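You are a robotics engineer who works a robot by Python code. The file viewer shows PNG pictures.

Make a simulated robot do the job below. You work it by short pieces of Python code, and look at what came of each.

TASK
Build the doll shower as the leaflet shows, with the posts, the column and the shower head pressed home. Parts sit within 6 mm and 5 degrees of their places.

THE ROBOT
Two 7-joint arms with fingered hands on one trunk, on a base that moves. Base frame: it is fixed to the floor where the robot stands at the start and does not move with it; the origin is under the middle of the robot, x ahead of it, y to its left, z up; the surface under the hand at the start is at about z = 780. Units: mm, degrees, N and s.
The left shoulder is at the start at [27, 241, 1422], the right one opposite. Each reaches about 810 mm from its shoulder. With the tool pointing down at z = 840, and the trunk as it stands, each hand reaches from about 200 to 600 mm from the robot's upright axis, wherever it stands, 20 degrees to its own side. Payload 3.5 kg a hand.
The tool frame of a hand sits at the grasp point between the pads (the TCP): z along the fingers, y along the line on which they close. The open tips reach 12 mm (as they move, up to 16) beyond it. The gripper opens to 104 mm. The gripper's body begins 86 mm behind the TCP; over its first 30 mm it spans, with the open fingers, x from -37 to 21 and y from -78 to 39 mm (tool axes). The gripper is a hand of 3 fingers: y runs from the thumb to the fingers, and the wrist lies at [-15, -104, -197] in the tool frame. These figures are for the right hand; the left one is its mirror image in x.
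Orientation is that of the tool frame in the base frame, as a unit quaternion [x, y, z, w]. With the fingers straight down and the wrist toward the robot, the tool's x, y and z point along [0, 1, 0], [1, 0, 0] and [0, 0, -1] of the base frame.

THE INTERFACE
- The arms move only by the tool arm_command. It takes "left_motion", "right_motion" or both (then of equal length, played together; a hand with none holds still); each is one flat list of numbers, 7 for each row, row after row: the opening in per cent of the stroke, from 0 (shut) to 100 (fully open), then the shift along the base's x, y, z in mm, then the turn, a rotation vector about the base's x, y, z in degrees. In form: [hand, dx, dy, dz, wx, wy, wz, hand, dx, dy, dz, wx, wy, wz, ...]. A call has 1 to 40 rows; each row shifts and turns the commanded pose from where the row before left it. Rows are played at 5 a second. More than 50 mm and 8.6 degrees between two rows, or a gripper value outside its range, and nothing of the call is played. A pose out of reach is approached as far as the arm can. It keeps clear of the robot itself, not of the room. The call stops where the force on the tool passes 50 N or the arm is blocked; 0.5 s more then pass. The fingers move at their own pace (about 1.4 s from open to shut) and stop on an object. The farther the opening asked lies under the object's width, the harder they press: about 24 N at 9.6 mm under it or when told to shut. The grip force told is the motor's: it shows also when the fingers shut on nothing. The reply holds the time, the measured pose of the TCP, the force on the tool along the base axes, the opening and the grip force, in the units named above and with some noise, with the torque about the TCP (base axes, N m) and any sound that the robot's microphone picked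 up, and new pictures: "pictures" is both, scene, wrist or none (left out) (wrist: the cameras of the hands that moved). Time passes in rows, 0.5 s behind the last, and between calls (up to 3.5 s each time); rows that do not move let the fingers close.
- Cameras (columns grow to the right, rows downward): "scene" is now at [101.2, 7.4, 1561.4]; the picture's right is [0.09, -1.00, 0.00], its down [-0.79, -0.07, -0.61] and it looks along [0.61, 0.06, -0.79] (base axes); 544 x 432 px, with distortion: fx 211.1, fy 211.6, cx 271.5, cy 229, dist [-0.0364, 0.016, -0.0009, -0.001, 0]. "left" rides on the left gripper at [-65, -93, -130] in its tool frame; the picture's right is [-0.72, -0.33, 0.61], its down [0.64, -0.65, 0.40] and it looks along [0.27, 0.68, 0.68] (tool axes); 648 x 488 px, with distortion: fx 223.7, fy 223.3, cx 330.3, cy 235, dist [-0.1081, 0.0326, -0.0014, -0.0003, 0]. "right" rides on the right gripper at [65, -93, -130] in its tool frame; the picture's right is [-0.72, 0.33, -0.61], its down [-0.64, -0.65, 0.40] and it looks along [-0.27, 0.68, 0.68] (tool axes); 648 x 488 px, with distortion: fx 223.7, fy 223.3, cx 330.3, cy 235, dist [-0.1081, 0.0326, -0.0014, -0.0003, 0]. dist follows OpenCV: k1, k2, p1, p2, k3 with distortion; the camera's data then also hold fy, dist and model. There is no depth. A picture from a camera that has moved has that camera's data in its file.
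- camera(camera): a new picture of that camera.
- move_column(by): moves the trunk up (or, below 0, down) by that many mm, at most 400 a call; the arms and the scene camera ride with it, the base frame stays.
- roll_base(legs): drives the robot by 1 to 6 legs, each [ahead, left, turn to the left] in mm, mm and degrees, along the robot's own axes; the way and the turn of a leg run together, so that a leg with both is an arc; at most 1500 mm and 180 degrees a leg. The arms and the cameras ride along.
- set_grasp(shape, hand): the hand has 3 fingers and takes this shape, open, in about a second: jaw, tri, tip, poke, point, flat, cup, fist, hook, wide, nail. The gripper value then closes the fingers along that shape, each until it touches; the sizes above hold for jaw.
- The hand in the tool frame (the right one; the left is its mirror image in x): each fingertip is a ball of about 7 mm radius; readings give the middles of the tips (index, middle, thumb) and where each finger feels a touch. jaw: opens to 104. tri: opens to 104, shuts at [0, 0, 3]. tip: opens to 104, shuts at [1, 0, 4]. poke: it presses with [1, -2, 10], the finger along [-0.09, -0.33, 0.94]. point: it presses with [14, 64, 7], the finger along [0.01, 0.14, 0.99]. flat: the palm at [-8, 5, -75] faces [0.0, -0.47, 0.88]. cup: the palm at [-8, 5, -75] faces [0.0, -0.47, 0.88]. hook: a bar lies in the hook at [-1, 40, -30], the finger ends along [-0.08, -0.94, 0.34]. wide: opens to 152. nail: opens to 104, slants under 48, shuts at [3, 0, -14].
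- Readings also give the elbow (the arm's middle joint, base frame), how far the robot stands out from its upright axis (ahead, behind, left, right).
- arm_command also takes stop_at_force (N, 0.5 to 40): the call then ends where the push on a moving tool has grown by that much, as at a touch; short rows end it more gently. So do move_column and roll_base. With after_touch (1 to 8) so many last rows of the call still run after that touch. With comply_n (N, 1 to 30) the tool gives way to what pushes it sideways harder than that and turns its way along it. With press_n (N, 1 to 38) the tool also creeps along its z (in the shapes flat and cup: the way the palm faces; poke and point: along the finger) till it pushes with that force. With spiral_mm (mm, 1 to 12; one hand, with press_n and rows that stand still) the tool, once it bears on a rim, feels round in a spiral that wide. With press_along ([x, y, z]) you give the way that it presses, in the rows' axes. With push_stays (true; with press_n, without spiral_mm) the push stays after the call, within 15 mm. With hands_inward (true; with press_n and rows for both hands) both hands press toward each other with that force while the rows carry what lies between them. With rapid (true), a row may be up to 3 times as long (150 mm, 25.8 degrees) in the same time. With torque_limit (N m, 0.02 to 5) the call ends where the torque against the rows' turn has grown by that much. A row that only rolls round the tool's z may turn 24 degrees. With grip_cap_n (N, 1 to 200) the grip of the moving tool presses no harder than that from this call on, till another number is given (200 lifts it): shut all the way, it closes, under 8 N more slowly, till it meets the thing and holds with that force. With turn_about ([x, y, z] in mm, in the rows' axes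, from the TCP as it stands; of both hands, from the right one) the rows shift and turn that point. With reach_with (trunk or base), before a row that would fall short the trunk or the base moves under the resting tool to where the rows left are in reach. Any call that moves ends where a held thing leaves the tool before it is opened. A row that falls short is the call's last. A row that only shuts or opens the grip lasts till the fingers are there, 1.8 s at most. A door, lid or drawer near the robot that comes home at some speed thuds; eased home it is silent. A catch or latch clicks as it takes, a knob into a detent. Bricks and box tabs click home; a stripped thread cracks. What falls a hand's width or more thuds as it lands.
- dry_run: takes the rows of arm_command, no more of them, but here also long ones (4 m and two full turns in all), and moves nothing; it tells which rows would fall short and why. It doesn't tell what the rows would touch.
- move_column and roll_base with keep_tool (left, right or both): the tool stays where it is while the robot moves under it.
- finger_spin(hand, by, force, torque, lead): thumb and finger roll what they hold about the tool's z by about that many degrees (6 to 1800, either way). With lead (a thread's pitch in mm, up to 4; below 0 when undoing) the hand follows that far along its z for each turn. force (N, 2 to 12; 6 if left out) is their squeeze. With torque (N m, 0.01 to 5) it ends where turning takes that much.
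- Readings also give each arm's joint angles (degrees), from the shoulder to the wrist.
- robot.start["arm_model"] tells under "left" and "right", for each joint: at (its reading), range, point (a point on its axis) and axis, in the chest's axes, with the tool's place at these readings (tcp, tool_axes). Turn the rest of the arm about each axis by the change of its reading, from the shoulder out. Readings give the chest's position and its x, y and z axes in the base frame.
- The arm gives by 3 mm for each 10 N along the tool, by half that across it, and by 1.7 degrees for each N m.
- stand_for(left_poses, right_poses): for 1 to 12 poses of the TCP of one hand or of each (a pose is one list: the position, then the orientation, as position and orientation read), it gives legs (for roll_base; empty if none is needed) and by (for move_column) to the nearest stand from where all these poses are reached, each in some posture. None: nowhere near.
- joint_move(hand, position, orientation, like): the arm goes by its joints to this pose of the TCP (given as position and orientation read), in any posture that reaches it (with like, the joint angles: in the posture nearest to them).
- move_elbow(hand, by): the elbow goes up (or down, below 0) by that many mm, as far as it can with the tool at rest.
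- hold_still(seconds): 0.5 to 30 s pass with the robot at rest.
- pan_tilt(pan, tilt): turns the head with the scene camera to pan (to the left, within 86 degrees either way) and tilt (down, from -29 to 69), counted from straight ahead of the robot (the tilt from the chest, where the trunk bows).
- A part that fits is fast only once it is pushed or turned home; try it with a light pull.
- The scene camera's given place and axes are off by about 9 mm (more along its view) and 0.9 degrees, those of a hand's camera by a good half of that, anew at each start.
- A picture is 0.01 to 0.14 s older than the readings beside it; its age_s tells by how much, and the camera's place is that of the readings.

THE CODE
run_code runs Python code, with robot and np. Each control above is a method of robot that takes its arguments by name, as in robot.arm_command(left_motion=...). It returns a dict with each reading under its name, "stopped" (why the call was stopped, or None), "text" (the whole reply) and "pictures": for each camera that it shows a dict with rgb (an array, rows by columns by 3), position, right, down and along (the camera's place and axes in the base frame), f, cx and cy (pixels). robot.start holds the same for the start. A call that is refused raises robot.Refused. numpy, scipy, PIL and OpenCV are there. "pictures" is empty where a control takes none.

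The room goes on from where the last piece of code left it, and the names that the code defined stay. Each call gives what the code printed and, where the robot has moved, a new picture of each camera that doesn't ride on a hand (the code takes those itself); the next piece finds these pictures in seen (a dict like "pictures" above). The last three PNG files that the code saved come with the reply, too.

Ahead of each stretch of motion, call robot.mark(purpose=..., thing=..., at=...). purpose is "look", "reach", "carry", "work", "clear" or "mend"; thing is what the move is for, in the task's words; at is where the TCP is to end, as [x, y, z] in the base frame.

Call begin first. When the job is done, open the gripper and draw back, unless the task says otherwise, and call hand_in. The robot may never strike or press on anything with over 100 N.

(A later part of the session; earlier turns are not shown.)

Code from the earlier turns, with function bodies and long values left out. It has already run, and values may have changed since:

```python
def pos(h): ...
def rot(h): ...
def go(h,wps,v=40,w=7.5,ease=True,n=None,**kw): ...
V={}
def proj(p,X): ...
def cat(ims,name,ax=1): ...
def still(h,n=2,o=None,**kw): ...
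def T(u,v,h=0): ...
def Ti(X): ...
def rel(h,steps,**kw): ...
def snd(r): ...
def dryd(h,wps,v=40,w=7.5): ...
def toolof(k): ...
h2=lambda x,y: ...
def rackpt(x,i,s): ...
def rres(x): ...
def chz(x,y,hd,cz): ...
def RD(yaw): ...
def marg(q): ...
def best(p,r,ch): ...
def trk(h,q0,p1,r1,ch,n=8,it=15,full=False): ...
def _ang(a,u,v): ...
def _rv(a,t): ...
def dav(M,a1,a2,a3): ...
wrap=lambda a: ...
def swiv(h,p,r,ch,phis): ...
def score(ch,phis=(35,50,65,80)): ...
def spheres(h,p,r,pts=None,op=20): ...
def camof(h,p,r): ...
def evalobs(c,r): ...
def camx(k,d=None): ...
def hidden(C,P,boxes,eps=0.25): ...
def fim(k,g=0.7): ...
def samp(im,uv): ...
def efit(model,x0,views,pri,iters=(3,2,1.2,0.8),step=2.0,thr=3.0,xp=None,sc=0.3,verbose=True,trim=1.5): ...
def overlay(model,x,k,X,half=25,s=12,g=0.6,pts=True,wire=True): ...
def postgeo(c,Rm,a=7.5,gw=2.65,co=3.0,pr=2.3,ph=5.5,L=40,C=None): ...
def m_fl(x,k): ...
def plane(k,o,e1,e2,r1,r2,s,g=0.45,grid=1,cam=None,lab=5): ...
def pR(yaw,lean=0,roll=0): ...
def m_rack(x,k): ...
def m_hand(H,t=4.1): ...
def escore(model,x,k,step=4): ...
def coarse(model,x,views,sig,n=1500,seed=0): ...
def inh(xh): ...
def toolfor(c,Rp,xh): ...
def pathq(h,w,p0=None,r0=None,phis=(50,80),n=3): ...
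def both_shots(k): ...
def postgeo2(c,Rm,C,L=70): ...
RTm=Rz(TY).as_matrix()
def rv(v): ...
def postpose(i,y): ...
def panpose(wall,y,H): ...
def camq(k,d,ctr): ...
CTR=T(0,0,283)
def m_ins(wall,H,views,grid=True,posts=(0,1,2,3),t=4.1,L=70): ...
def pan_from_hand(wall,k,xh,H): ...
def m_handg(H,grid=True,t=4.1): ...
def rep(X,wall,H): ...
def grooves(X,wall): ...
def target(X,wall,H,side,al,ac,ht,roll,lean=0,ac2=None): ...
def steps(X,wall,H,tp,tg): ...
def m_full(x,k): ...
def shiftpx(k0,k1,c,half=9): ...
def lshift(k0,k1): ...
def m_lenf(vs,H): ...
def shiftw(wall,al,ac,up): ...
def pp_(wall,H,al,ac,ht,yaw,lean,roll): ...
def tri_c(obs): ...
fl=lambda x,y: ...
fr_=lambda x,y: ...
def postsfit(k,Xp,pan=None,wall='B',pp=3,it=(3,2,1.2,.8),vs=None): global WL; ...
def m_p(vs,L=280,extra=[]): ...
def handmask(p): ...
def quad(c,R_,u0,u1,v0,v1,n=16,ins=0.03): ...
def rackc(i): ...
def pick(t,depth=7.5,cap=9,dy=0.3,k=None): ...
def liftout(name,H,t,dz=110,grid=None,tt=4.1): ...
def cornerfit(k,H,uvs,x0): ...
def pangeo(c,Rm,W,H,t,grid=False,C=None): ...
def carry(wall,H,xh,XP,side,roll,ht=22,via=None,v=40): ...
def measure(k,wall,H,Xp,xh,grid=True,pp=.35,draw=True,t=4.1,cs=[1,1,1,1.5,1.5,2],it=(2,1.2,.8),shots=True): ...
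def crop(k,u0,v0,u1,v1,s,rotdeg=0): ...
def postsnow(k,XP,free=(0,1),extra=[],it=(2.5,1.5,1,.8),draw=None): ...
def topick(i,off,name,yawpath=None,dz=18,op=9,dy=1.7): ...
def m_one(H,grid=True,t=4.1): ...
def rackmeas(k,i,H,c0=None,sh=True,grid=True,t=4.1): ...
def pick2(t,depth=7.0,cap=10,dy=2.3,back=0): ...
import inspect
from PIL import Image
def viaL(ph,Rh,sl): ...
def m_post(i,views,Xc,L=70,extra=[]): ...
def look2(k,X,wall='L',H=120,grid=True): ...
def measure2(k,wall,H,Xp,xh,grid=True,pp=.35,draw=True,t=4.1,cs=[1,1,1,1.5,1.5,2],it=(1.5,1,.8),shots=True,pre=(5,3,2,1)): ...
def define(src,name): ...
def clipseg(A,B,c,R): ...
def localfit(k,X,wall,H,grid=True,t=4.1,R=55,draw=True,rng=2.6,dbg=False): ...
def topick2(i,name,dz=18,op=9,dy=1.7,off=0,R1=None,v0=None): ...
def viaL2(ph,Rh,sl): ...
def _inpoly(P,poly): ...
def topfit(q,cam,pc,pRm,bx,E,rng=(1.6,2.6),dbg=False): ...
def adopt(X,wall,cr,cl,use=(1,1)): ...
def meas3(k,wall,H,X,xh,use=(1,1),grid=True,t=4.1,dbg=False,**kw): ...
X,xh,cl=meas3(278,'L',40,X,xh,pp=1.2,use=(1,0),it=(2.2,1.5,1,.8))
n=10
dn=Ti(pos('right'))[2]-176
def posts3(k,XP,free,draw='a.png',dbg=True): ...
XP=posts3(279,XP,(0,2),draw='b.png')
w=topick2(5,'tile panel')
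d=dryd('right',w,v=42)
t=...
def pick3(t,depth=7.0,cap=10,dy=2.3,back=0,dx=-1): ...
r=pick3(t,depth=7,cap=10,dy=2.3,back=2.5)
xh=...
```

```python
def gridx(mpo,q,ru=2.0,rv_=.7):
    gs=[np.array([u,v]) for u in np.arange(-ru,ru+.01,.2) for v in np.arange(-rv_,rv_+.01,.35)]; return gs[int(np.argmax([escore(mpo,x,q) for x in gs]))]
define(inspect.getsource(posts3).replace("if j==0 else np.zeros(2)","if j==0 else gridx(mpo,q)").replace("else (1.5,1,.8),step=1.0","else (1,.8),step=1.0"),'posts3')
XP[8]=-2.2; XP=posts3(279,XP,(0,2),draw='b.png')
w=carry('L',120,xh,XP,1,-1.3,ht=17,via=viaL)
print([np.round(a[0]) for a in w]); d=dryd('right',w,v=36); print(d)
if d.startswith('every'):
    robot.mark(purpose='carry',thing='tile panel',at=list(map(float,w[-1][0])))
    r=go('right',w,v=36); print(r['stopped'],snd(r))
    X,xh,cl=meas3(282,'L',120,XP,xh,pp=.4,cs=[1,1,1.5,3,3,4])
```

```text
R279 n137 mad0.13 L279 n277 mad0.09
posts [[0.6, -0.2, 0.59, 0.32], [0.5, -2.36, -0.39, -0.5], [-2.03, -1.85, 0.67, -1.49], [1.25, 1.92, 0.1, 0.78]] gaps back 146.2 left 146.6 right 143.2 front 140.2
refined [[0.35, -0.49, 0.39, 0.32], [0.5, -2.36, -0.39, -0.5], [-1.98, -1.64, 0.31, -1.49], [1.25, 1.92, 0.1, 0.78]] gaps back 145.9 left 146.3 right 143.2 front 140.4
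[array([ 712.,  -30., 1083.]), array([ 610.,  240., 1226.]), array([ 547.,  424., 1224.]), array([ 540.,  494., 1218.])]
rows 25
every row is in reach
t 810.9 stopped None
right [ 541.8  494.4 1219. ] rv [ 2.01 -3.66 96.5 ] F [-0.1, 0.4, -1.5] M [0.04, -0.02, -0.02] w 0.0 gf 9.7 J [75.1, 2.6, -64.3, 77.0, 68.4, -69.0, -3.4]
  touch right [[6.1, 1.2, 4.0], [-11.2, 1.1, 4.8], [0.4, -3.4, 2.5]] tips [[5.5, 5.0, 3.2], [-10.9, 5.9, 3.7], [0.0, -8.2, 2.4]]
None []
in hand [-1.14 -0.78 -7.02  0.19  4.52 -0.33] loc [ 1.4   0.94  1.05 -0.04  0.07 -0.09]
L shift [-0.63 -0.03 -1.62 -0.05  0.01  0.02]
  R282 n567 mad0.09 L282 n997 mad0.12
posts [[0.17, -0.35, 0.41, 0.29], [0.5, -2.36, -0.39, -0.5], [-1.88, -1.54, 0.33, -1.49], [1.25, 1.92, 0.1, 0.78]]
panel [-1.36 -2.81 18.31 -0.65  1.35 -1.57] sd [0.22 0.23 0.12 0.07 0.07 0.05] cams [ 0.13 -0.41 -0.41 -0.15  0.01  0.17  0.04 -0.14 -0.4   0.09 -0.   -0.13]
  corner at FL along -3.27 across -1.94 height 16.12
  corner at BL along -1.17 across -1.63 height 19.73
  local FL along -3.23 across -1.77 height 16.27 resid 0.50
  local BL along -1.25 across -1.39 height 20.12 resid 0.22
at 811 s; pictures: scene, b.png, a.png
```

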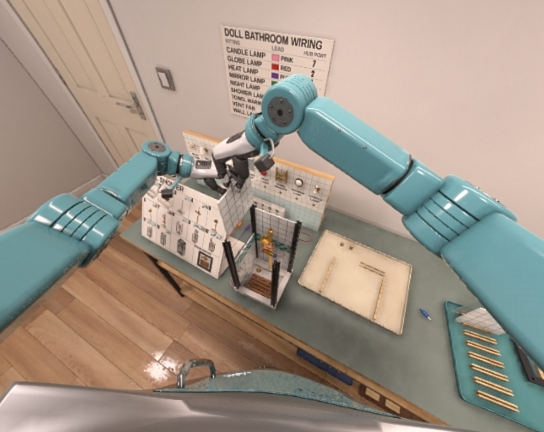

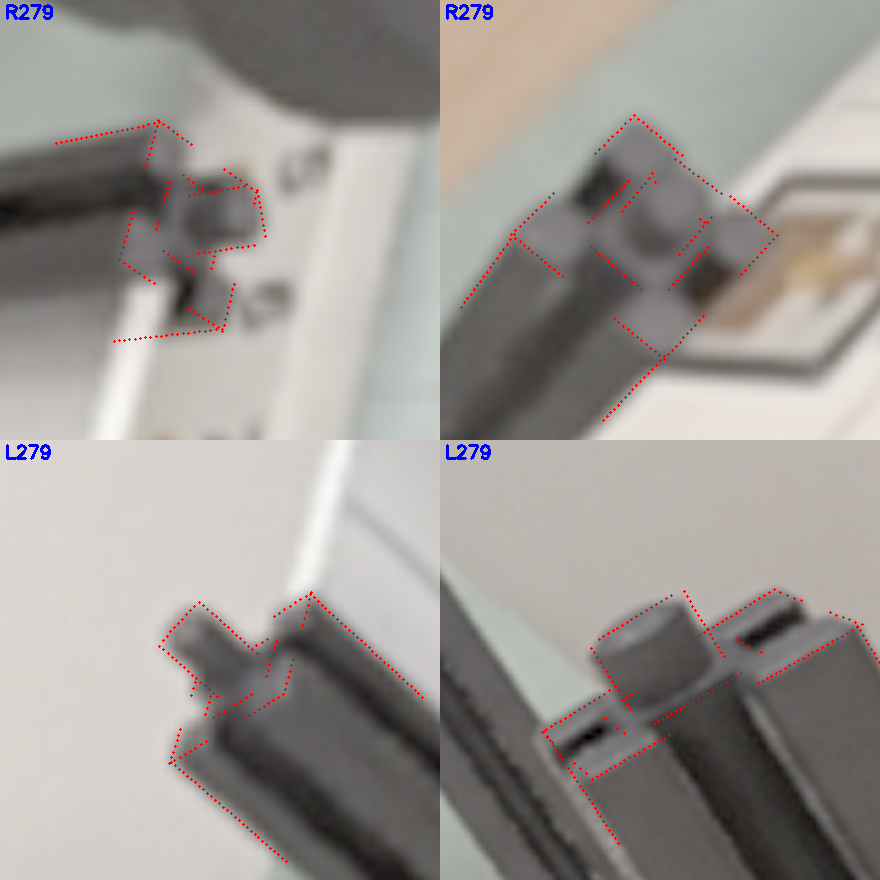

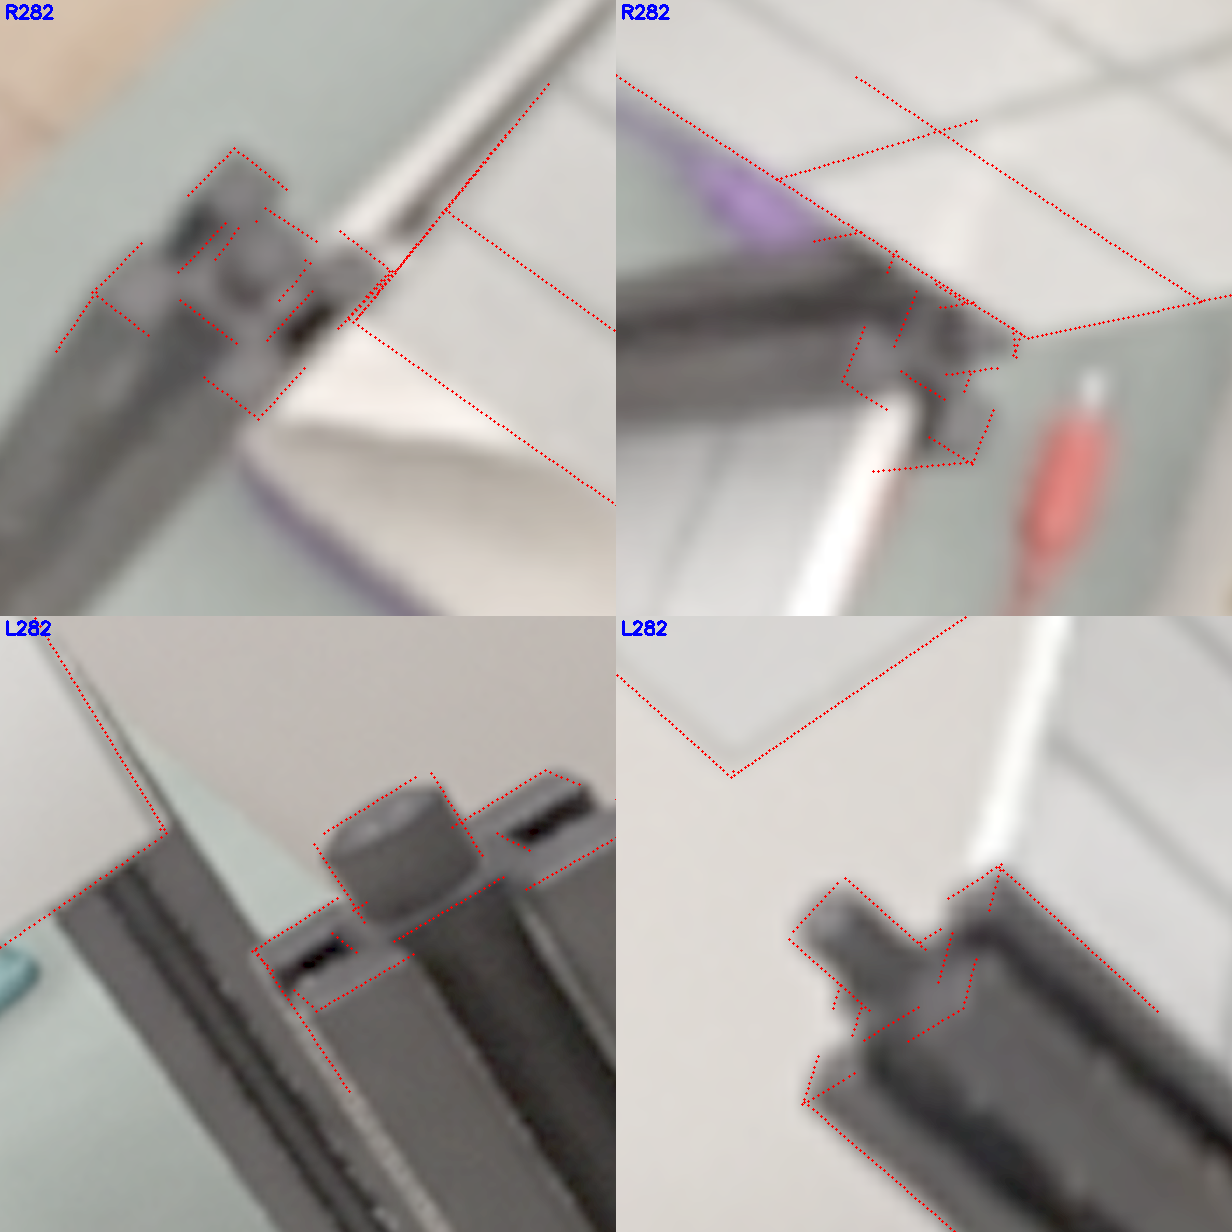

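```python
S_=steps(X,'L',120,toolof('R282')[0],[(target(X,'L',120,1,-1.0,0,8,-1.3,0),3),(target(X,'L',120,1,-1.0,0,4,-1.3,0),2)])
print(np.round(S_,2))
r=rel('right',S_,stop_at_force=2.5)
X,xh,cl=meas3(283,'L',120,X,xh,pp=.3,use=(1,0))
```

```text
[[-0.51 -0.42 -2.83  0.44  0.14 -0.05]
 [-0.51 -0.42 -2.84  0.44  0.14 -0.05]
 [-0.51 -0.42 -2.84  0.44  0.14 -0.05]
 [ 0.    0.   -2.    0.   -0.    0.  ]
 [ 0.    0.   -2.    0.    0.    0.  ]]
t 812.3 stopped None
right [ 540.2  492.2 1206.5] rv [ 3.66 -4.21 96.36] F [0.6, 0.6, 0.2] M [-0.01, 0.02, 0.01] w 0.0 gf 9.9 J [73.7, 4.3, -65.5, 78.9, 68.5, -66.2, -2.9]
  touch right [[6.0, 0.9, 3.8], [-10.3, 1.3, 4.0], [-0.3, -2.6, 2.4]] tips [[5.8, 6.2, 4.1], [-10.9, 5.9, 3.7], [0.0, -8.2, 2.4]]
in hand [-1.31 -0.89 -7.7   0.48  4.72  0.93] loc [-0.11  0.38  0.4  -0.04  0.02  0.  ]
L shift [ 0.02 -0.02 -1.88 -0.04  0.02  0.21]
  R283 n556 mad0.10 L283 n1038 mad0.11
posts [[0.01, -0.42, 0.05, 0.28], [0.5, -2.36, -0.39, -0.5], [-1.95, -1.5, 0.2, -1.49], [1.25, 1.92, 0.1, 0.78]]
panel [ 4.35 -1.74  6.48 -0.39  0.01  0.47] sd [0.17 0.2  0.13 0.07 0.07 0.04] cams [ 0.16 -0.21 -1.18 -0.16 -0.02  0.14  0.06 -0.37 -0.5   0.13  0.06 -0.12]
  corner at FL along 2.40 across -0.56 height 6.79
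  corner at BL along 4.36 across -0.85 height 5.88
  local FL along 2.26 across 0.80 height 7.27 resid 0.13
  local BL along 4.14 across -0.84 height 5.90 resid 0.26
at 812 s; pictures: scene, a.png
```

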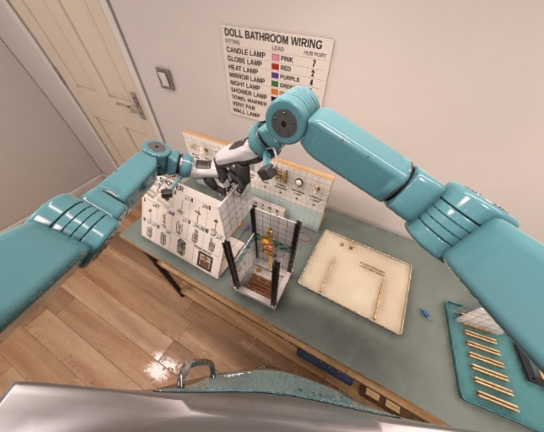

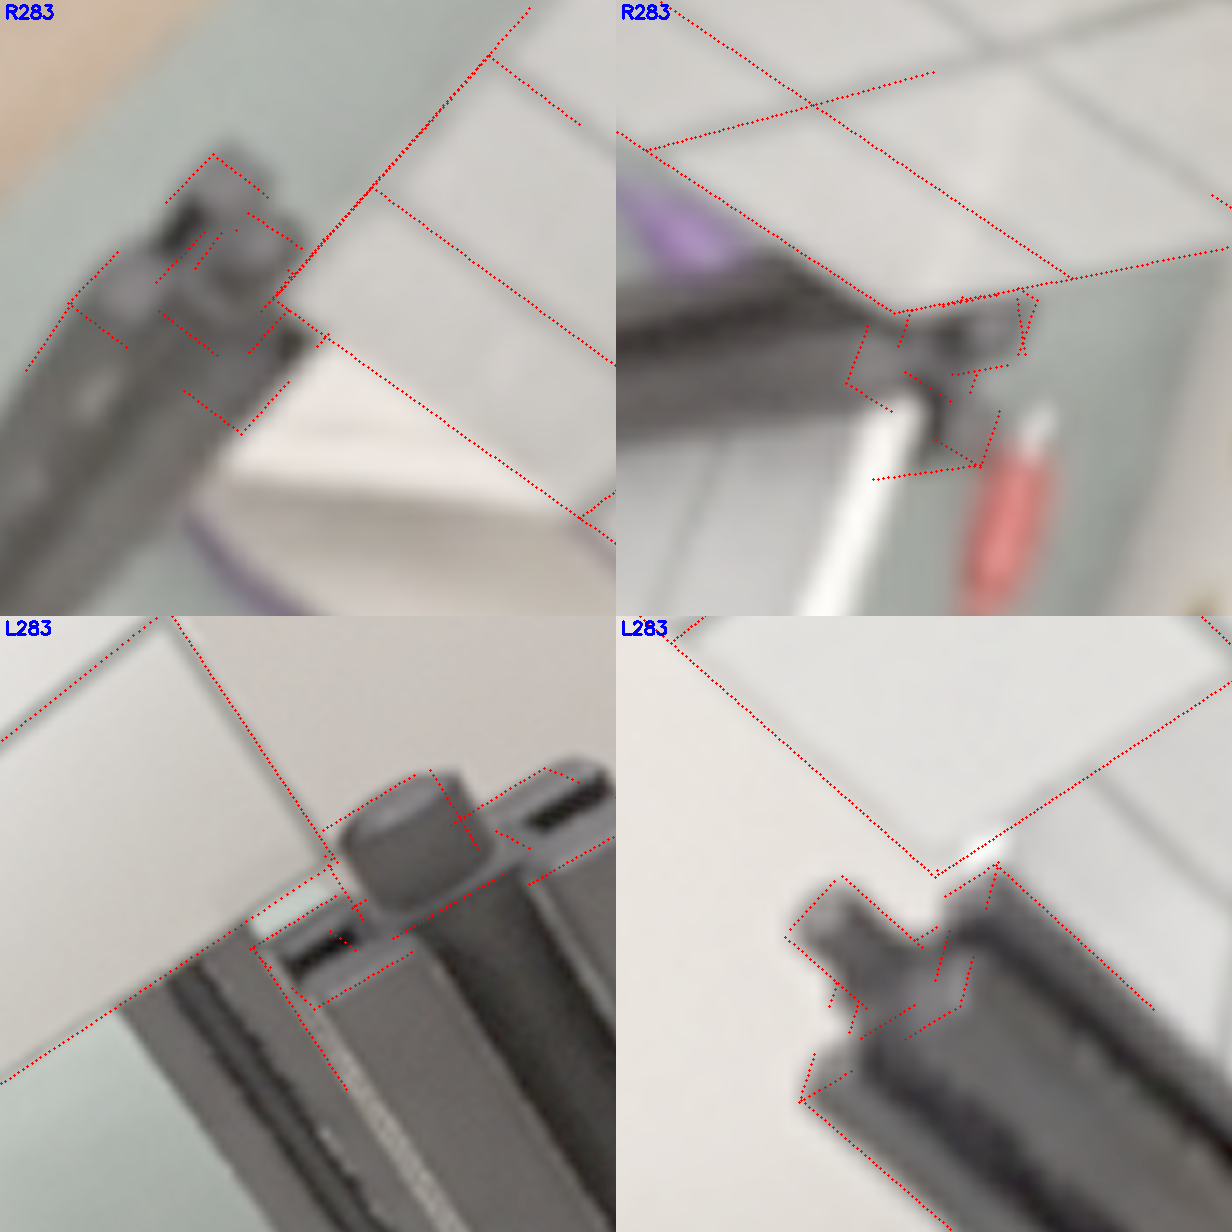

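```python
define(inspect.getsource(localfit).replace("if j==0 else np.zeros(2)","if j==0 else gridx(mpo,q)").replace("else (1.5,1,.8),step=1.0","else (1,.8),step=1.0"),'localfit')
Xg=X.copy(); Xg[8:12]=[-3.0,-1.5,.3,-1.49]; Xg[0:4]=[.1,-.4,.3,.28]
X,xh,cl=meas3(283,'L',120,Xg,xh,pp=.4,use=(1,0),shots=False,dbg=True); print(np.round(X[:16].reshape(4,4),2))
```

```text
in hand [-1.31 -0.88 -7.7   0.48  4.72  0.93] loc [-0.11  0.38  0.4  -0.04  0.02  0.  ]
L shift [ 0.02 -0.02 -1.87 -0.04  0.01  0.21]
  R283 n544 mad0.09 L283 n1058 mad0.12
posts [[0.29, -0.13, 0.34, 0.3], [0.5, -2.36, -0.39, -0.5], [-2.63, -1.39, 0.28, -1.5], [1.25, 1.92, 0.1, 0.78]]
panel [ 4.04 -1.69  6.6  -0.32  0.09  0.31] sd [0.2  0.22 0.13 0.07 0.07 0.05] cams [ 0.07 -0.48 -0.37 -0.13  0.02  0.2   0.44 -0.31 -0.28  0.08 -0.13 -0.1 ]
  corner at FL along 1.40 across -0.54 height 6.64
  corner at BL along 4.33 across -1.17 height 5.89
   top R283 [-0.44 -0.13] score -0.34 462
FL R283 [-0.44 -0.13] [-0.2  -0.13] [0.25 0.02]
FL L283 [-0.2  0. ] [-0.3  -0.07] [ 0.03 -0.04]
  local FL along 1.74 across -0.41 height 6.66 resid 0.12
   top R283 [ 0.21 -0.42] score -0.45 323
BL R283 [ 0.21 -0.42] [ 0.32 -0.42] [-0.03 -0.05]
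BL L283 [-0.2  -0.35] [-0.07 -0.41] [-0.16 -0.2 ]
  local BL along 4.11 across -0.90 height 5.90 resid 0.33
[[ 0.29 -0.13  0.34  0.3 ]
 [ 0.5  -2.36 -0.39 -0.5 ]
 [-2.29 -1.52  0.26 -1.5 ]
 [ 1.25  1.92  0.1   0.78]]
at 812 s; pictures: a.png
```

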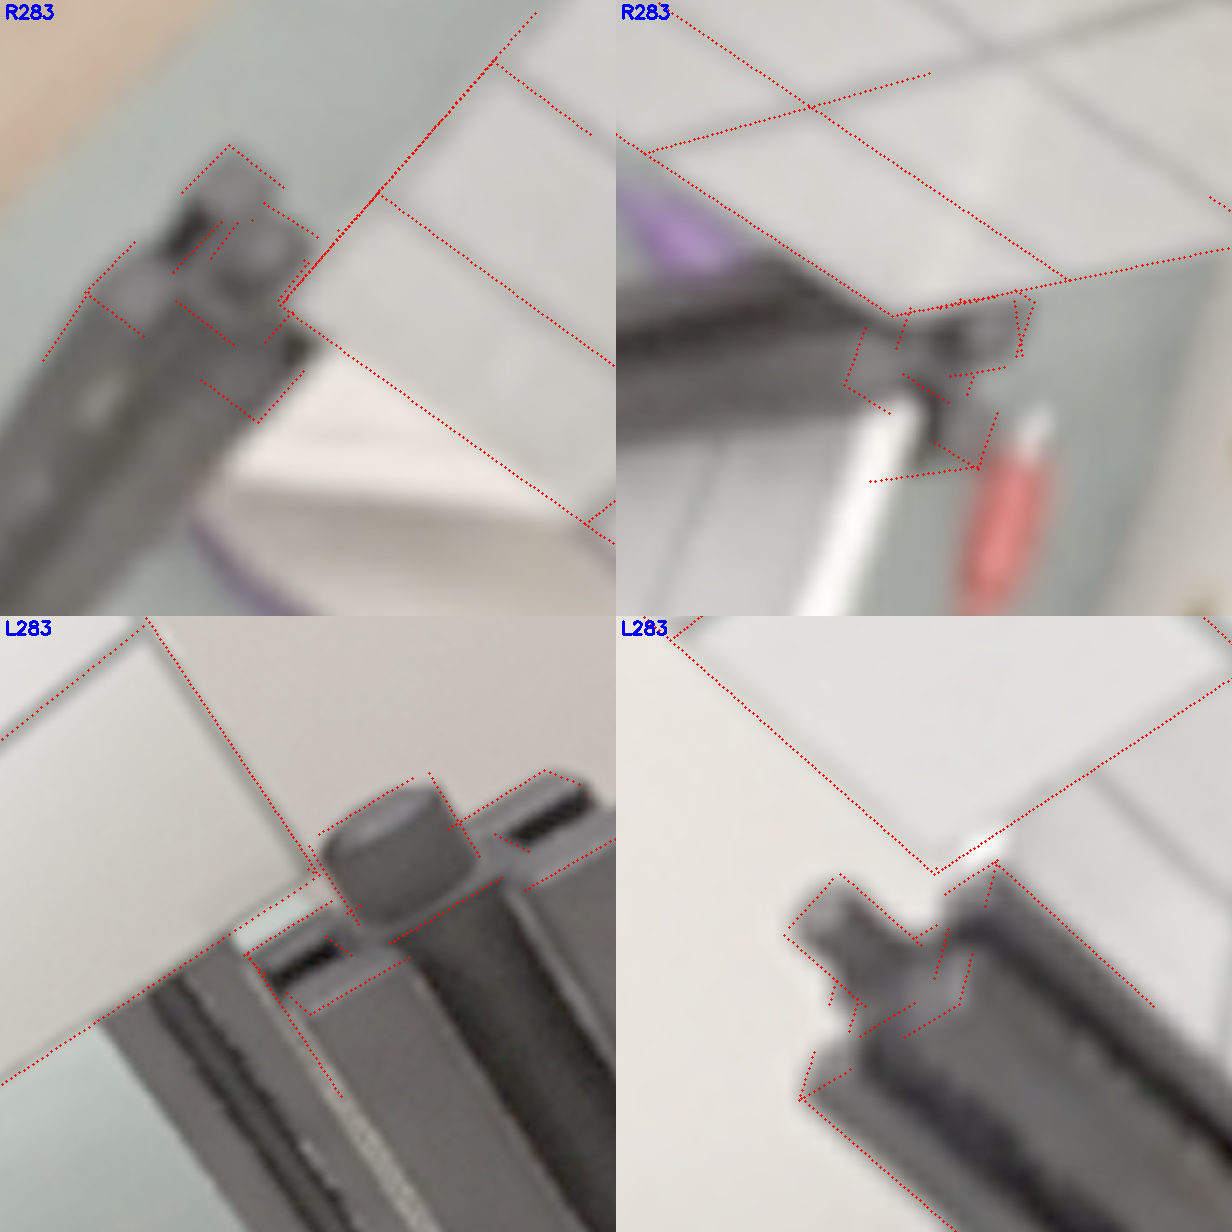

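```python
r=rel('right',[shiftw('L',-1.3,.3,0),shiftw('L',-1.3,.3,-1)],stop_at_force=2)
X,xh,cl=meas3(284,'L',120,X,xh,pp=.4,use=(1,0),cs=[1,1,1,1.5,1.5,3])
```

```text
t 813.2 stopped None
right [ 543.3  493.  1205.6] rv [ 3.66 -4.21 96.36] F [-0.3, 0.1, -1.8] M [-0.02, 0.02, -0.02] w 0.0 gf 9.8 J [73.7, 4.2, -65.3, 78.1, 68.7, -66.0, -3.6]
  touch right [[6.7, 1.1, 4.1], [-11.4, 1.0, 4.7], [-0.3, -3.3, 3.0]] tips [[5.8, 6.2, 4.1], [-10.9, 5.9, 3.7], [0.0, -8.2, 2.4]]
in hand [-1.28 -0.65 -7.36  0.49  4.98  0.47] loc [ 0.61  0.58  0.46 -0.04  0.02 -0.08]
L shift [-0.31 -0.09 -1.18 -0.04 -0.04  0.13]
  R284 n576 mad0.09 L284 n999 mad0.11
posts [[0.06, -0.15, 0.36, 0.29], [0.5, -2.36, -0.39, -0.5], [-2.24, -1.08, 0.29, -1.5], [1.25, 1.92, 0.1, 0.78]]
panel [ 0.49 -1.99  5.6  -0.31  0.34 -0.06] sd [0.21 0.22 0.12 0.07 0.07 0.05] cams [ 0.29 -0.46 -0.72 -0.13  0.02  0.19  0.1  -0.19 -0.58  0.08 -0.01 -0.13]
  corner at FL along -1.75 across -1.14 height 5.20
  corner at BL along 0.55 across -1.46 height 5.30
  local FL along -2.00 across -0.91 height 5.62 resid 0.53
  local BL along 0.34 across -1.64 height 5.31 resid 0.03
at 813 s; pictures: scene, a.png
```

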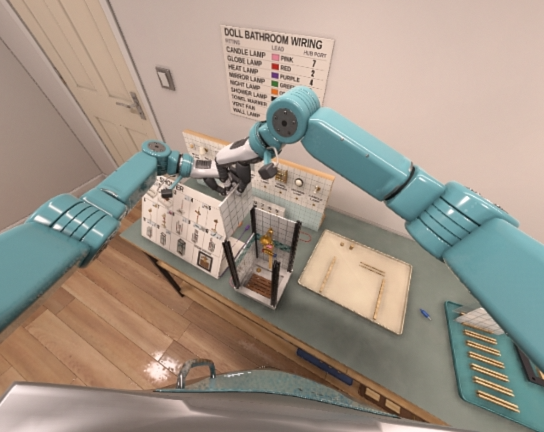

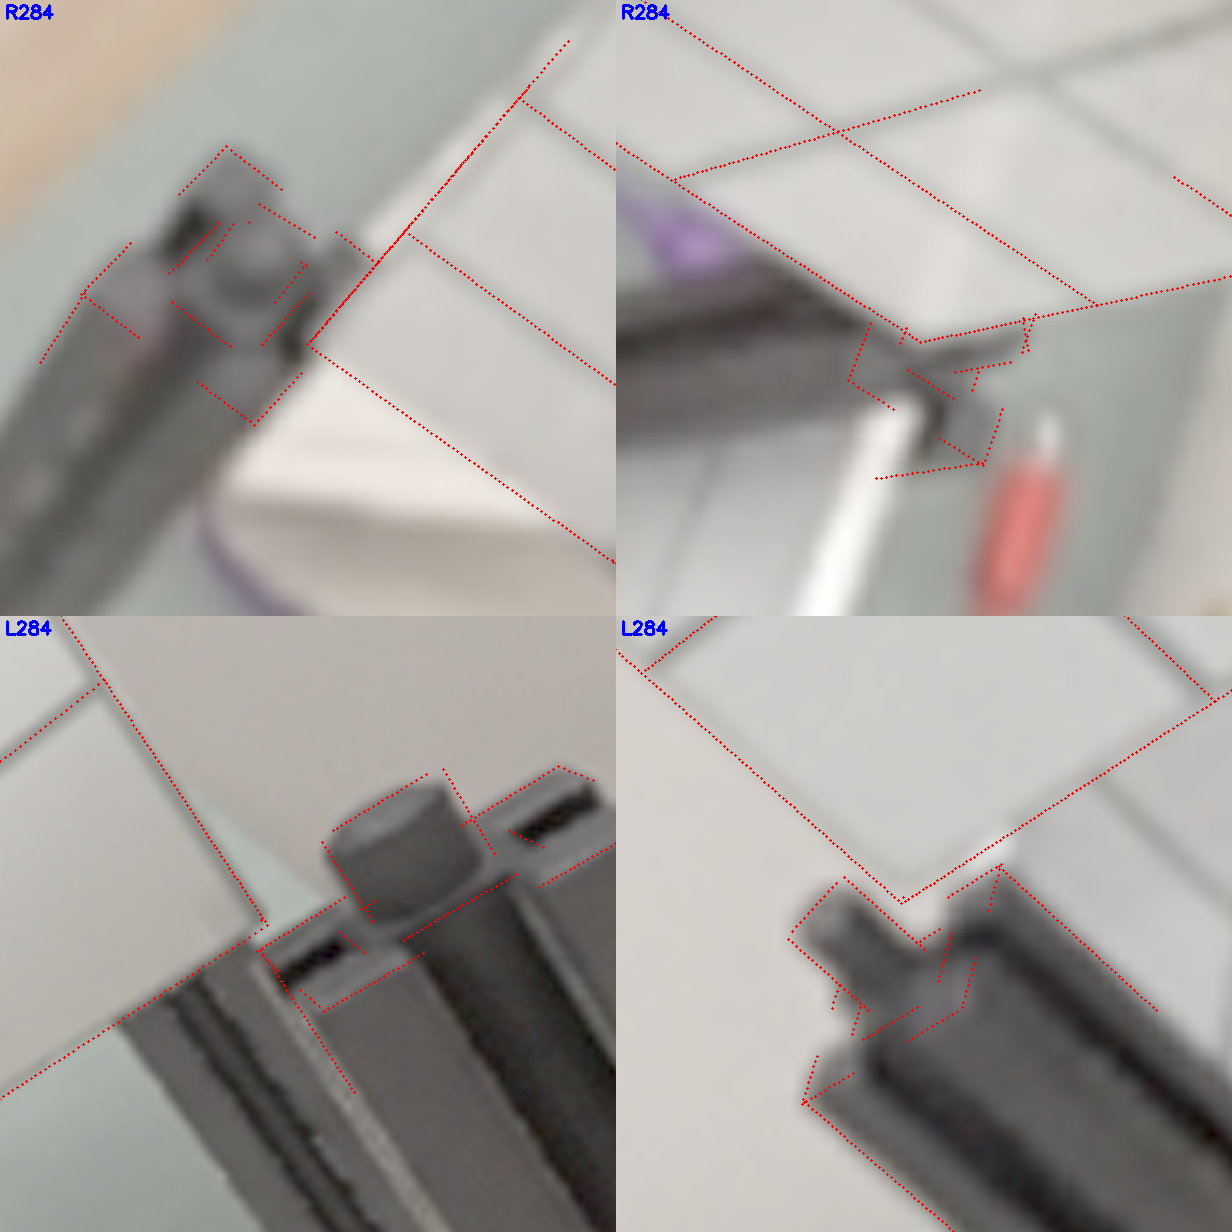

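```python
r=rel('right',[shiftw('L',.3,.6,-1.5)+(0,0,.1),shiftw('L',.3,.6,-1.5)+(0,0,.1)],stop_at_force=2)
X,xh,cl=meas3(285,'L',120,X,xh,pp=.3,use=(0,0))
```

```text
t 814.1 stopped None
right [ 543.4  494.3 1203.6] rv [ 3.57 -4.11 96.36] F [-0.3, -0.2, -0.5] M [-0.04, 0.03, 0.03] w 0.0 gf 10.0 J [73.5, 3.9, -65.5, 77.8, 68.5, -65.7, -3.7]
  touch right [[6.1, 1.0, 3.6], [-10.4, 1.0, 4.1], [-0.1, -3.8, 2.8]] tips [[5.8, 6.2, 4.1], [-10.9, 5.9, 3.7], [0.0, -8.2, 2.4]]
in hand [-1.27 -0.68 -7.42  0.51  4.95  0.49] loc [ 0.63  1.33  0.76 -0.07  0.13  0.02]
L shift [-0.9  -0.18 -1.98  0.   -0.14  0.05]
  R285 n249 mad0.16 L285 n1039 mad0.10
posts [[0.27, 0.04, 0.4, 0.29], [0.5, -2.36, -0.39, -0.5], [-2.39, -1.44, -0.12, -1.5], [1.25, 1.92, 0.1, 0.78]]
panel [ 0.5  -0.78  2.63 -0.47  0.55 -0.19] sd [0.17 0.21 0.14 0.08 0.09 0.05] cams [ 0.24  0.08 -1.54 -0.08 -0.06  0.07  0.37 -0.07 -0.38  0.04 -0.09 -0.02]
  corner at FL along -1.90 across 0.23 height 2.49
  corner at BL along 0.77 across -0.25 height 2.45
  local FL along -1.74 across 0.12 height 2.44 resid 0.70
  local BL along 0.84 across 0.64 height 3.16 resid 0.64
at 814 s; pictures: scene, a.png
```

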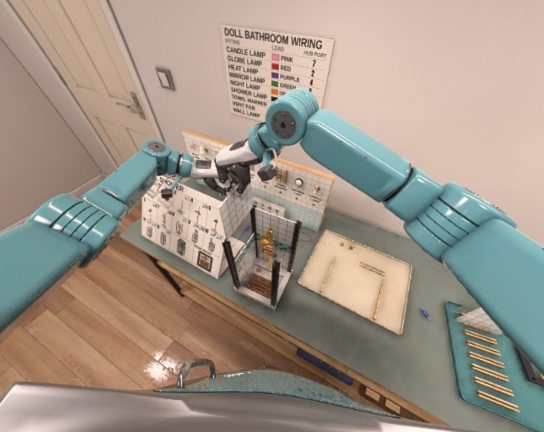

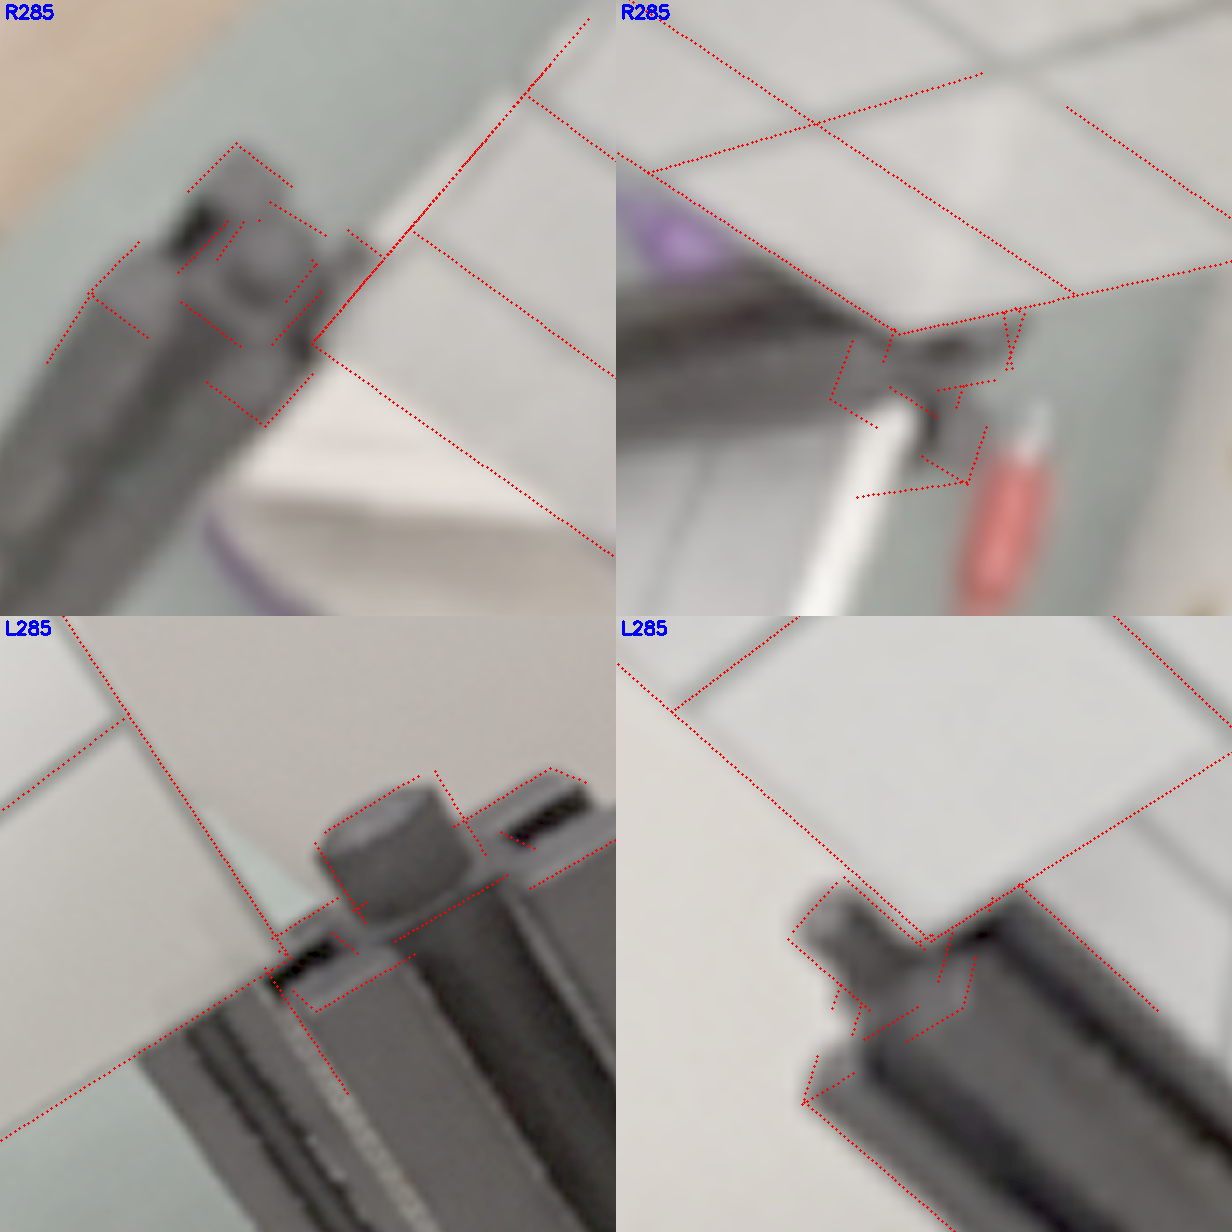

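```python
r=rel('right',[shiftw('L',.4,0,-1.2),shiftw('L',0,0,-1.6),shiftw('L',0,0,-2),shiftw('L',0,0,-2.2)],stop_at_force=1.8)
X,xh,cl=meas3(286,'L',120,X,xh,pp=.3,use=(0,0))
```

```text
t 815.3 stopped None
right [ 540.8  494.5 1195.8] rv [ 3.57 -4.11 96.36] F [-0.3, -0.5, -1.2] M [-0.01, 0.01, 0.01] w 0.0 gf 9.8 J [72.7, 4.0, -65.9, 77.9, 67.9, -65.1, -3.7]
  touch right [[5.8, 1.0, 4.0], [-10.6, 1.2, 3.9], [-0.2, -2.4, 3.1]] tips [[5.8, 6.2, 4.1], [-10.9, 5.9, 3.7], [0.0, -8.2, 2.4]]
in hand [-1.3  -0.63 -7.35  0.47  5.05  0.56] loc [ 0.63  0.43  0.28 -0.03  0.06 -0.  ]
L shift [ 0.04 -0.   -0.75 -0.03  0.05  0.08]
  R286 n533 mad0.09 L286 n986 mad0.10
posts [[0.05, -0.13, 0.41, 0.28], [0.5, -2.36, -0.39, -0.5], [-2.19, -1.09, -0.08, -1.5], [1.25, 1.92, 0.1, 0.78]]
panel [ 2.18 -0.55 -4.99 -0.34  0.54 -0.04] sd [0.18 0.2  0.13 0.07 0.07 0.05] cams [-0.07 -0.39 -0.42 -0.2  -0.02  0.18  0.03 -0.11 -0.67  0.14  0.01 -0.1 ]
  corner at FL along -0.02 across 0.27 height -5.00
  corner at BL along 2.23 across 0.01 height -5.36
  local FL along -0.22 across 0.12 height -5.09 resid 0.71
  local BL along 1.98 across -0.18 height -5.19 resid 0.06
at 815 s; pictures: scene, a.png
```

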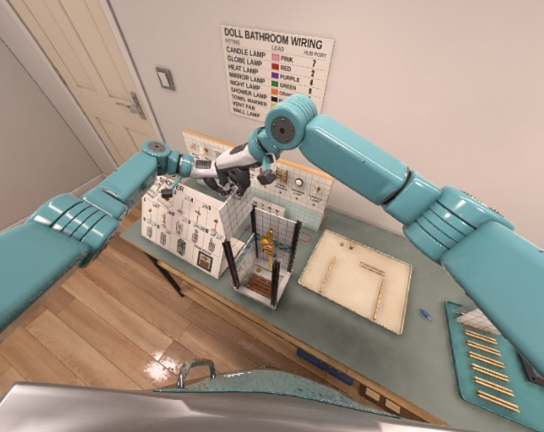

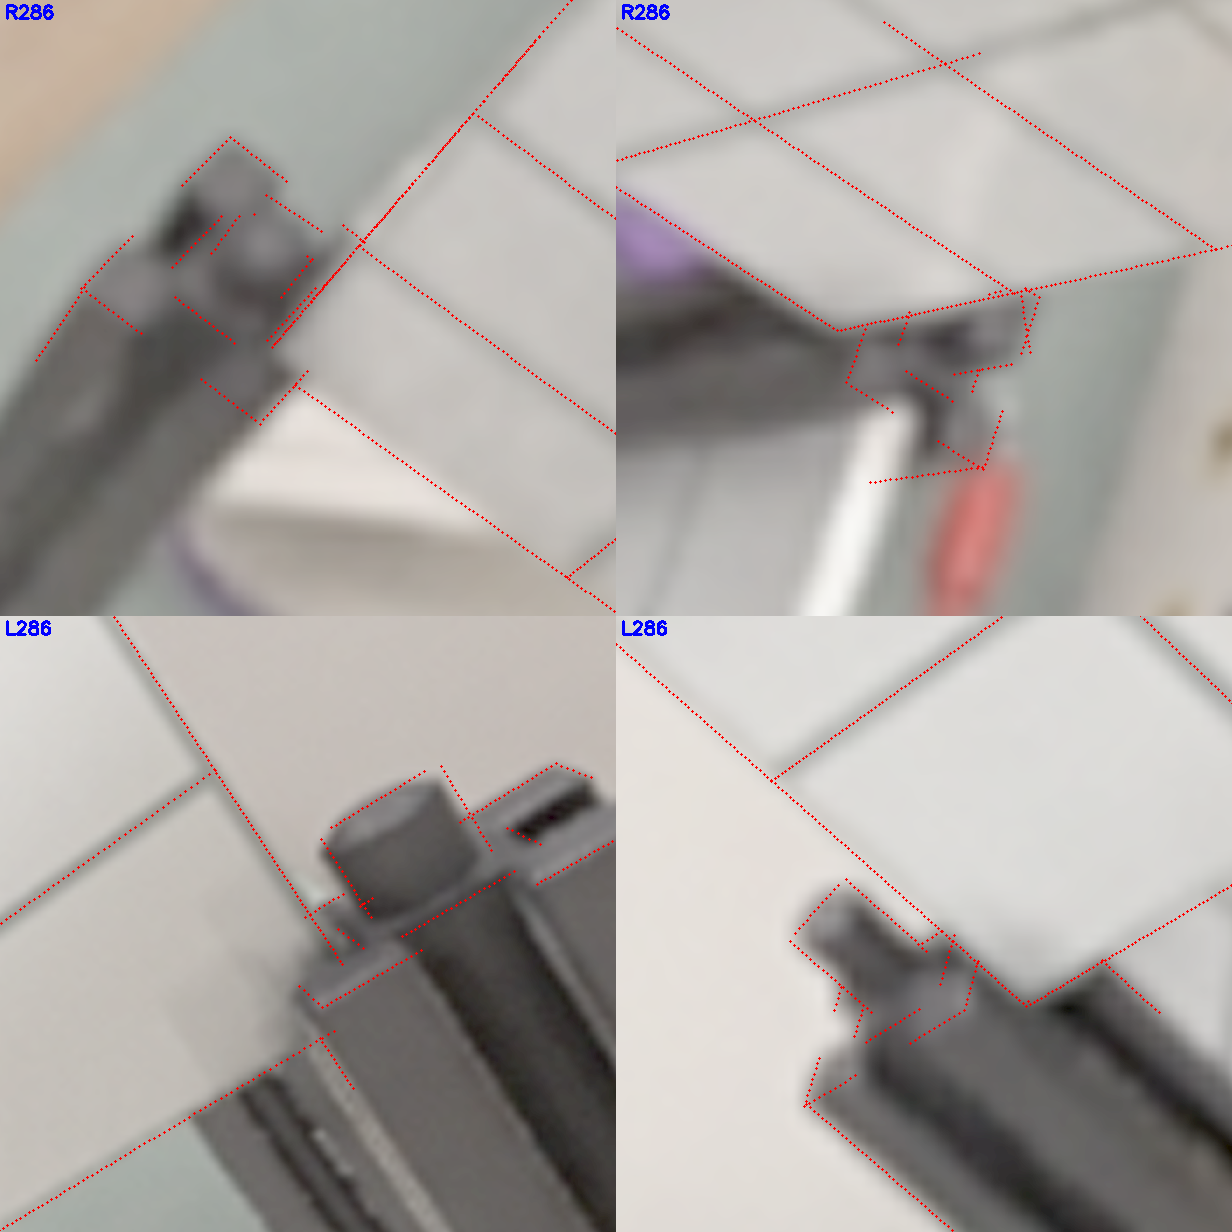

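```python
r=rel('right',[shiftw('L',-.5,0,-6),shiftw('L',-.4,0,-10)]+[shiftw('L',0,0,-11.8)]*8,stop_at_force=2.2)
X,xh,cr=measure2(287,'L',120,X,xh,pp=.6)
```

```text
t 820.2 stopped None
right [ 543.1  496.2 1085.1] rv [ 3.57 -4.11 96.36] F [-0.5, -0.4, 0.0] M [0.05, -0.02, 0.0] w 0.0 gf 10.8 J [62.0, 3.5, -69.9, 71.8, 62.9, -54.6, -10.5]
  touch right [[5.5, 0.7, 3.9], [-11.2, 1.5, 3.5], [-0.2, -2.9, 2.7]] tips [[5.5, 5.4, 4.2], [-10.9, 5.9, 3.7], [0.0, -8.2, 2.4]]
in hand [-1.37 -0.66 -7.05  0.06  4.81  0.58] loc [ 0.91  0.49  1.14  0.02  0.11 -0.01]
L shift [-0.56  0.03 -2.42 -0.01  0.06 -0.01]
  R287 n506 mad0.09 L287 n934 mad0.09
posts [[-0.07, 0.23, 0.4, 0.29], [0.5, -2.36, -0.39, -0.5], [-1.94, -0.58, -0.05, -1.5], [1.25, 1.92, 0.1, 0.78]]
panel [   0.59   -0.47 -115.05   -0.53    0.25   -0.03] sd [0.23 0.28 0.1  0.06 0.06 0.05] cams [-0.25 -0.19 -0.1  -0.15 -0.03  0.05 -0.   -0.29 -0.38  0.12 -0.   -0.04]
  corner at FL along -1.36 across -0.38 height -115.07
  corner at BL along 0.52 across -0.06 height -115.42
at 820 s; pictures: scene, a.png
```

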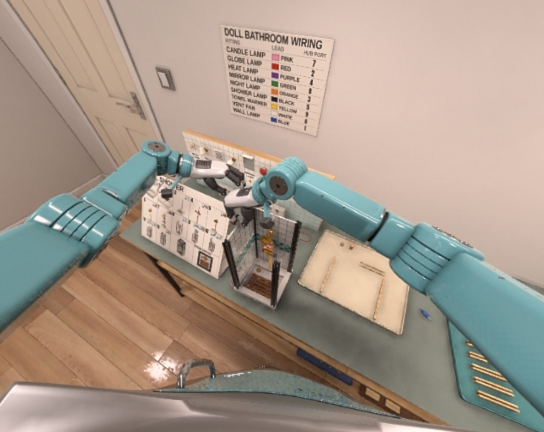

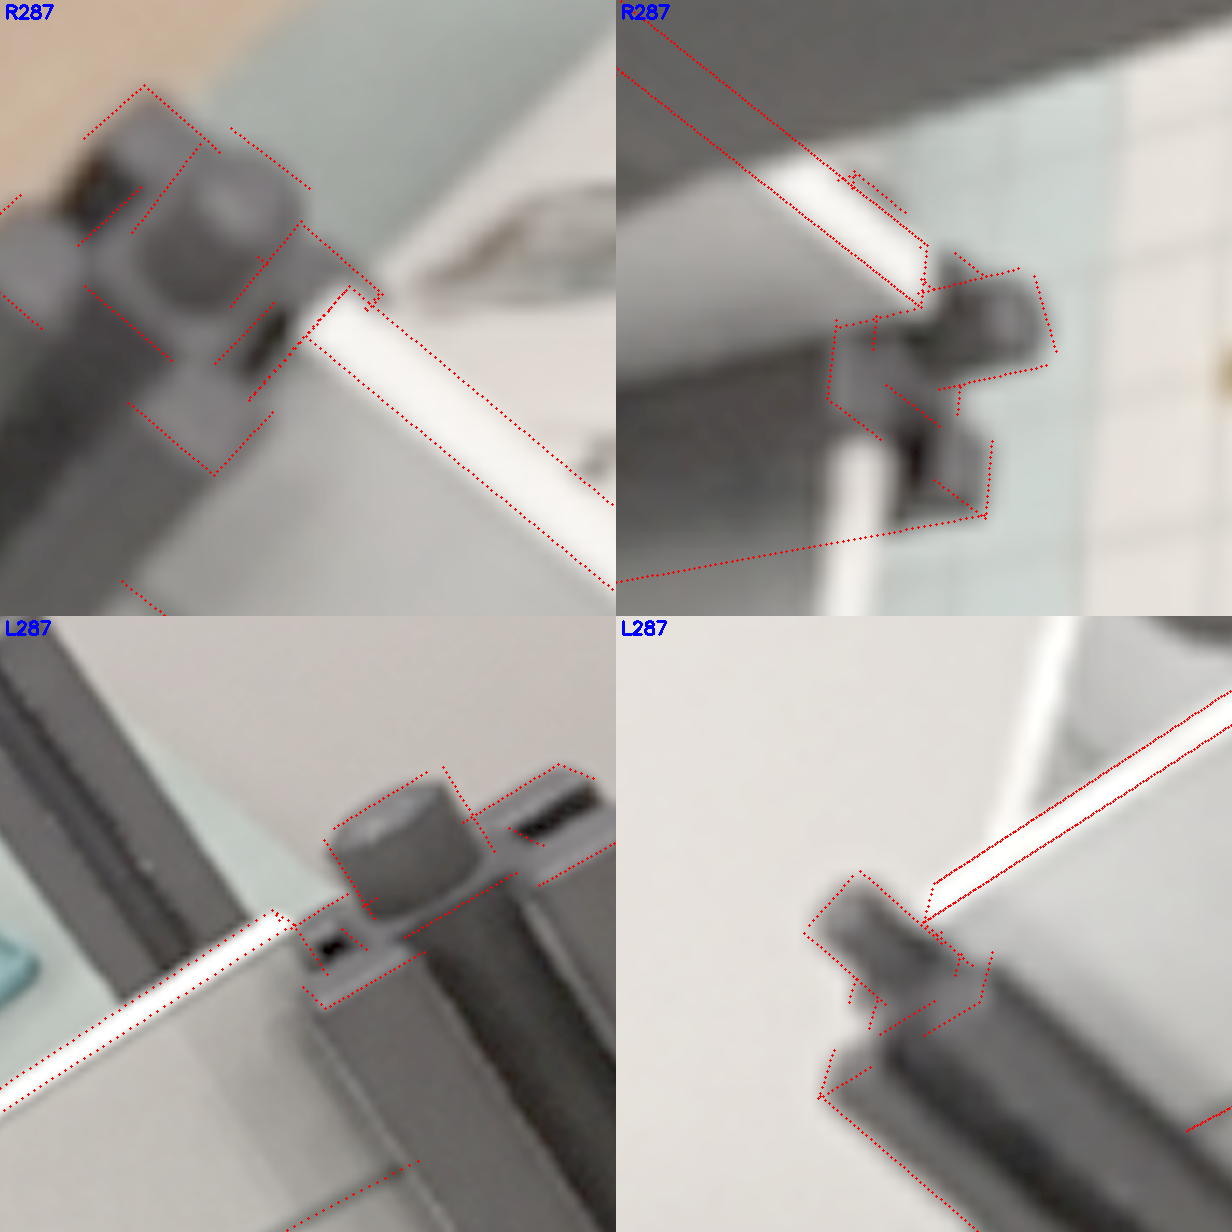

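```python
r=rel('right',[shiftw('L',0,0.1,-2.7),shiftw('L',0,0.1,-2.5),shiftw('L',0,0,-1.5),shiftw('L',0,0,-1),shiftw('L',0,0,-.8)],stop_at_force=1.8)
print(snd(r),Ti(pos('right')))
X,xh,cr=measure2(288,'L',120,X,xh,pp=.4)
if cr[:,2].max()<-121.5:
    robot.mark(purpose='clear',thing='tile panel',at=list(map(float,T(0,72,330))))
    r=still('right',3,o=11); print(snd(r))
    r=rel('right',[(0,0,10),(0,0,22),(0,0,25)])
    both_shots(289)
    cat([np.array(Image.fromarray(V[q]['rgb']).resize((972,732),Image.BICUBIC)) for q in ['R289','L289']],'c.png')
    XP=posts3(289,X,(0,2),draw='b.png')
```

```text
t 821.8 stopped None
right [ 542.5  494.3 1076.1] rv [ 3.66 -4.21 96.48] F [-0.4, 0.1, 0.6] M [0.0, 0.0, 0.0] w 0.0 gf 9.7 J [61.2, 3.3, -70.1, 71.0, 62.6, -53.7, -11.2]
  touch right [[6.5, 1.1, 4.2], [-11.1, 1.8, 3.7], [-0.3, -3.3, 3.5]] tips [[5.5, 5.4, 4.2], [-10.9, 5.9, 3.7], [0.0, -8.2, 2.4]]
[] [ -3.06  71.92 273.53]
in hand [-1.51 -0.44 -6.93  0.12  4.82  0.63] loc [-0.73  0.97  1.11  0.02  0.02  0.03]
L shift [-0.49 -0.08 -2.44  0.01  0.03  0.12]
  R288 n251 mad0.16 L288 n876 mad0.10
posts [[-0.01, 1.14, 0.42, 0.29], [0.5, -2.36, -0.39, -0.5], [-2.05, -1.25, -0.05, -1.5], [1.25, 1.92, 0.1, 0.78]]
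panel [   1.28    0.04 -122.57   -0.32    0.38    0.14] sd [0.2  0.25 0.11 0.07 0.08 0.06] cams [-0.48 -0.4  -2.17  0.01 -0.06  0.06  0.04 -0.16  0.21 -0.03  0.08 -0.12]
  corner at FL along -0.77 across 1.04 height -122.39
  corner at BL along 1.27 across -0.70 height -123.15
t 823.3 stopped None
right [ 542.7  494.1 1075.6] rv [ 3.66 -4.21 96.48] F [0.1, -0.9, 0.3] M [-0.04, -0.02, -0.01] w 11.2 gf 0.1 J [61.2, 3.4, -70.1, 70.9, 62.6, -53.7, -11.2]
[]
t 824.3 stopped None
right [ 543.2  495.5 1135.1] rv [ 3.66 -4.21 96.48] F [-0.1, 0.1, 0.2] M [0.0, -0.01, 0.02] w 11.6 gf 0.0 J [66.7, 4.2, -68.7, 75.3, 64.9, -59.1, -6.9]
  R289 n92 mad0.07 L289 n225 mad0.08
posts [[0.1, 1.4, 0.49, 0.19], [0.5, -2.36, -0.39, -0.5], [-2.0, -1.42, -0.12, -1.53], [1.25, 1.92, 0.1, 0.78]] gaps back 147.8 left 146.1 right 143.2 front 140.7
refined [[-0.03, 1.28, 0.49, 0.19], [0.5, -2.36, -0.39, -0.5], [-1.94, 0.14, 0.1, -1.53], [1.25, 1.92, 0.1, 0.78]] gaps back 147.6 left 145.9 right 143.2 front 142.2
at 824 s; pictures: scene, a.png, c.png, b.png
```

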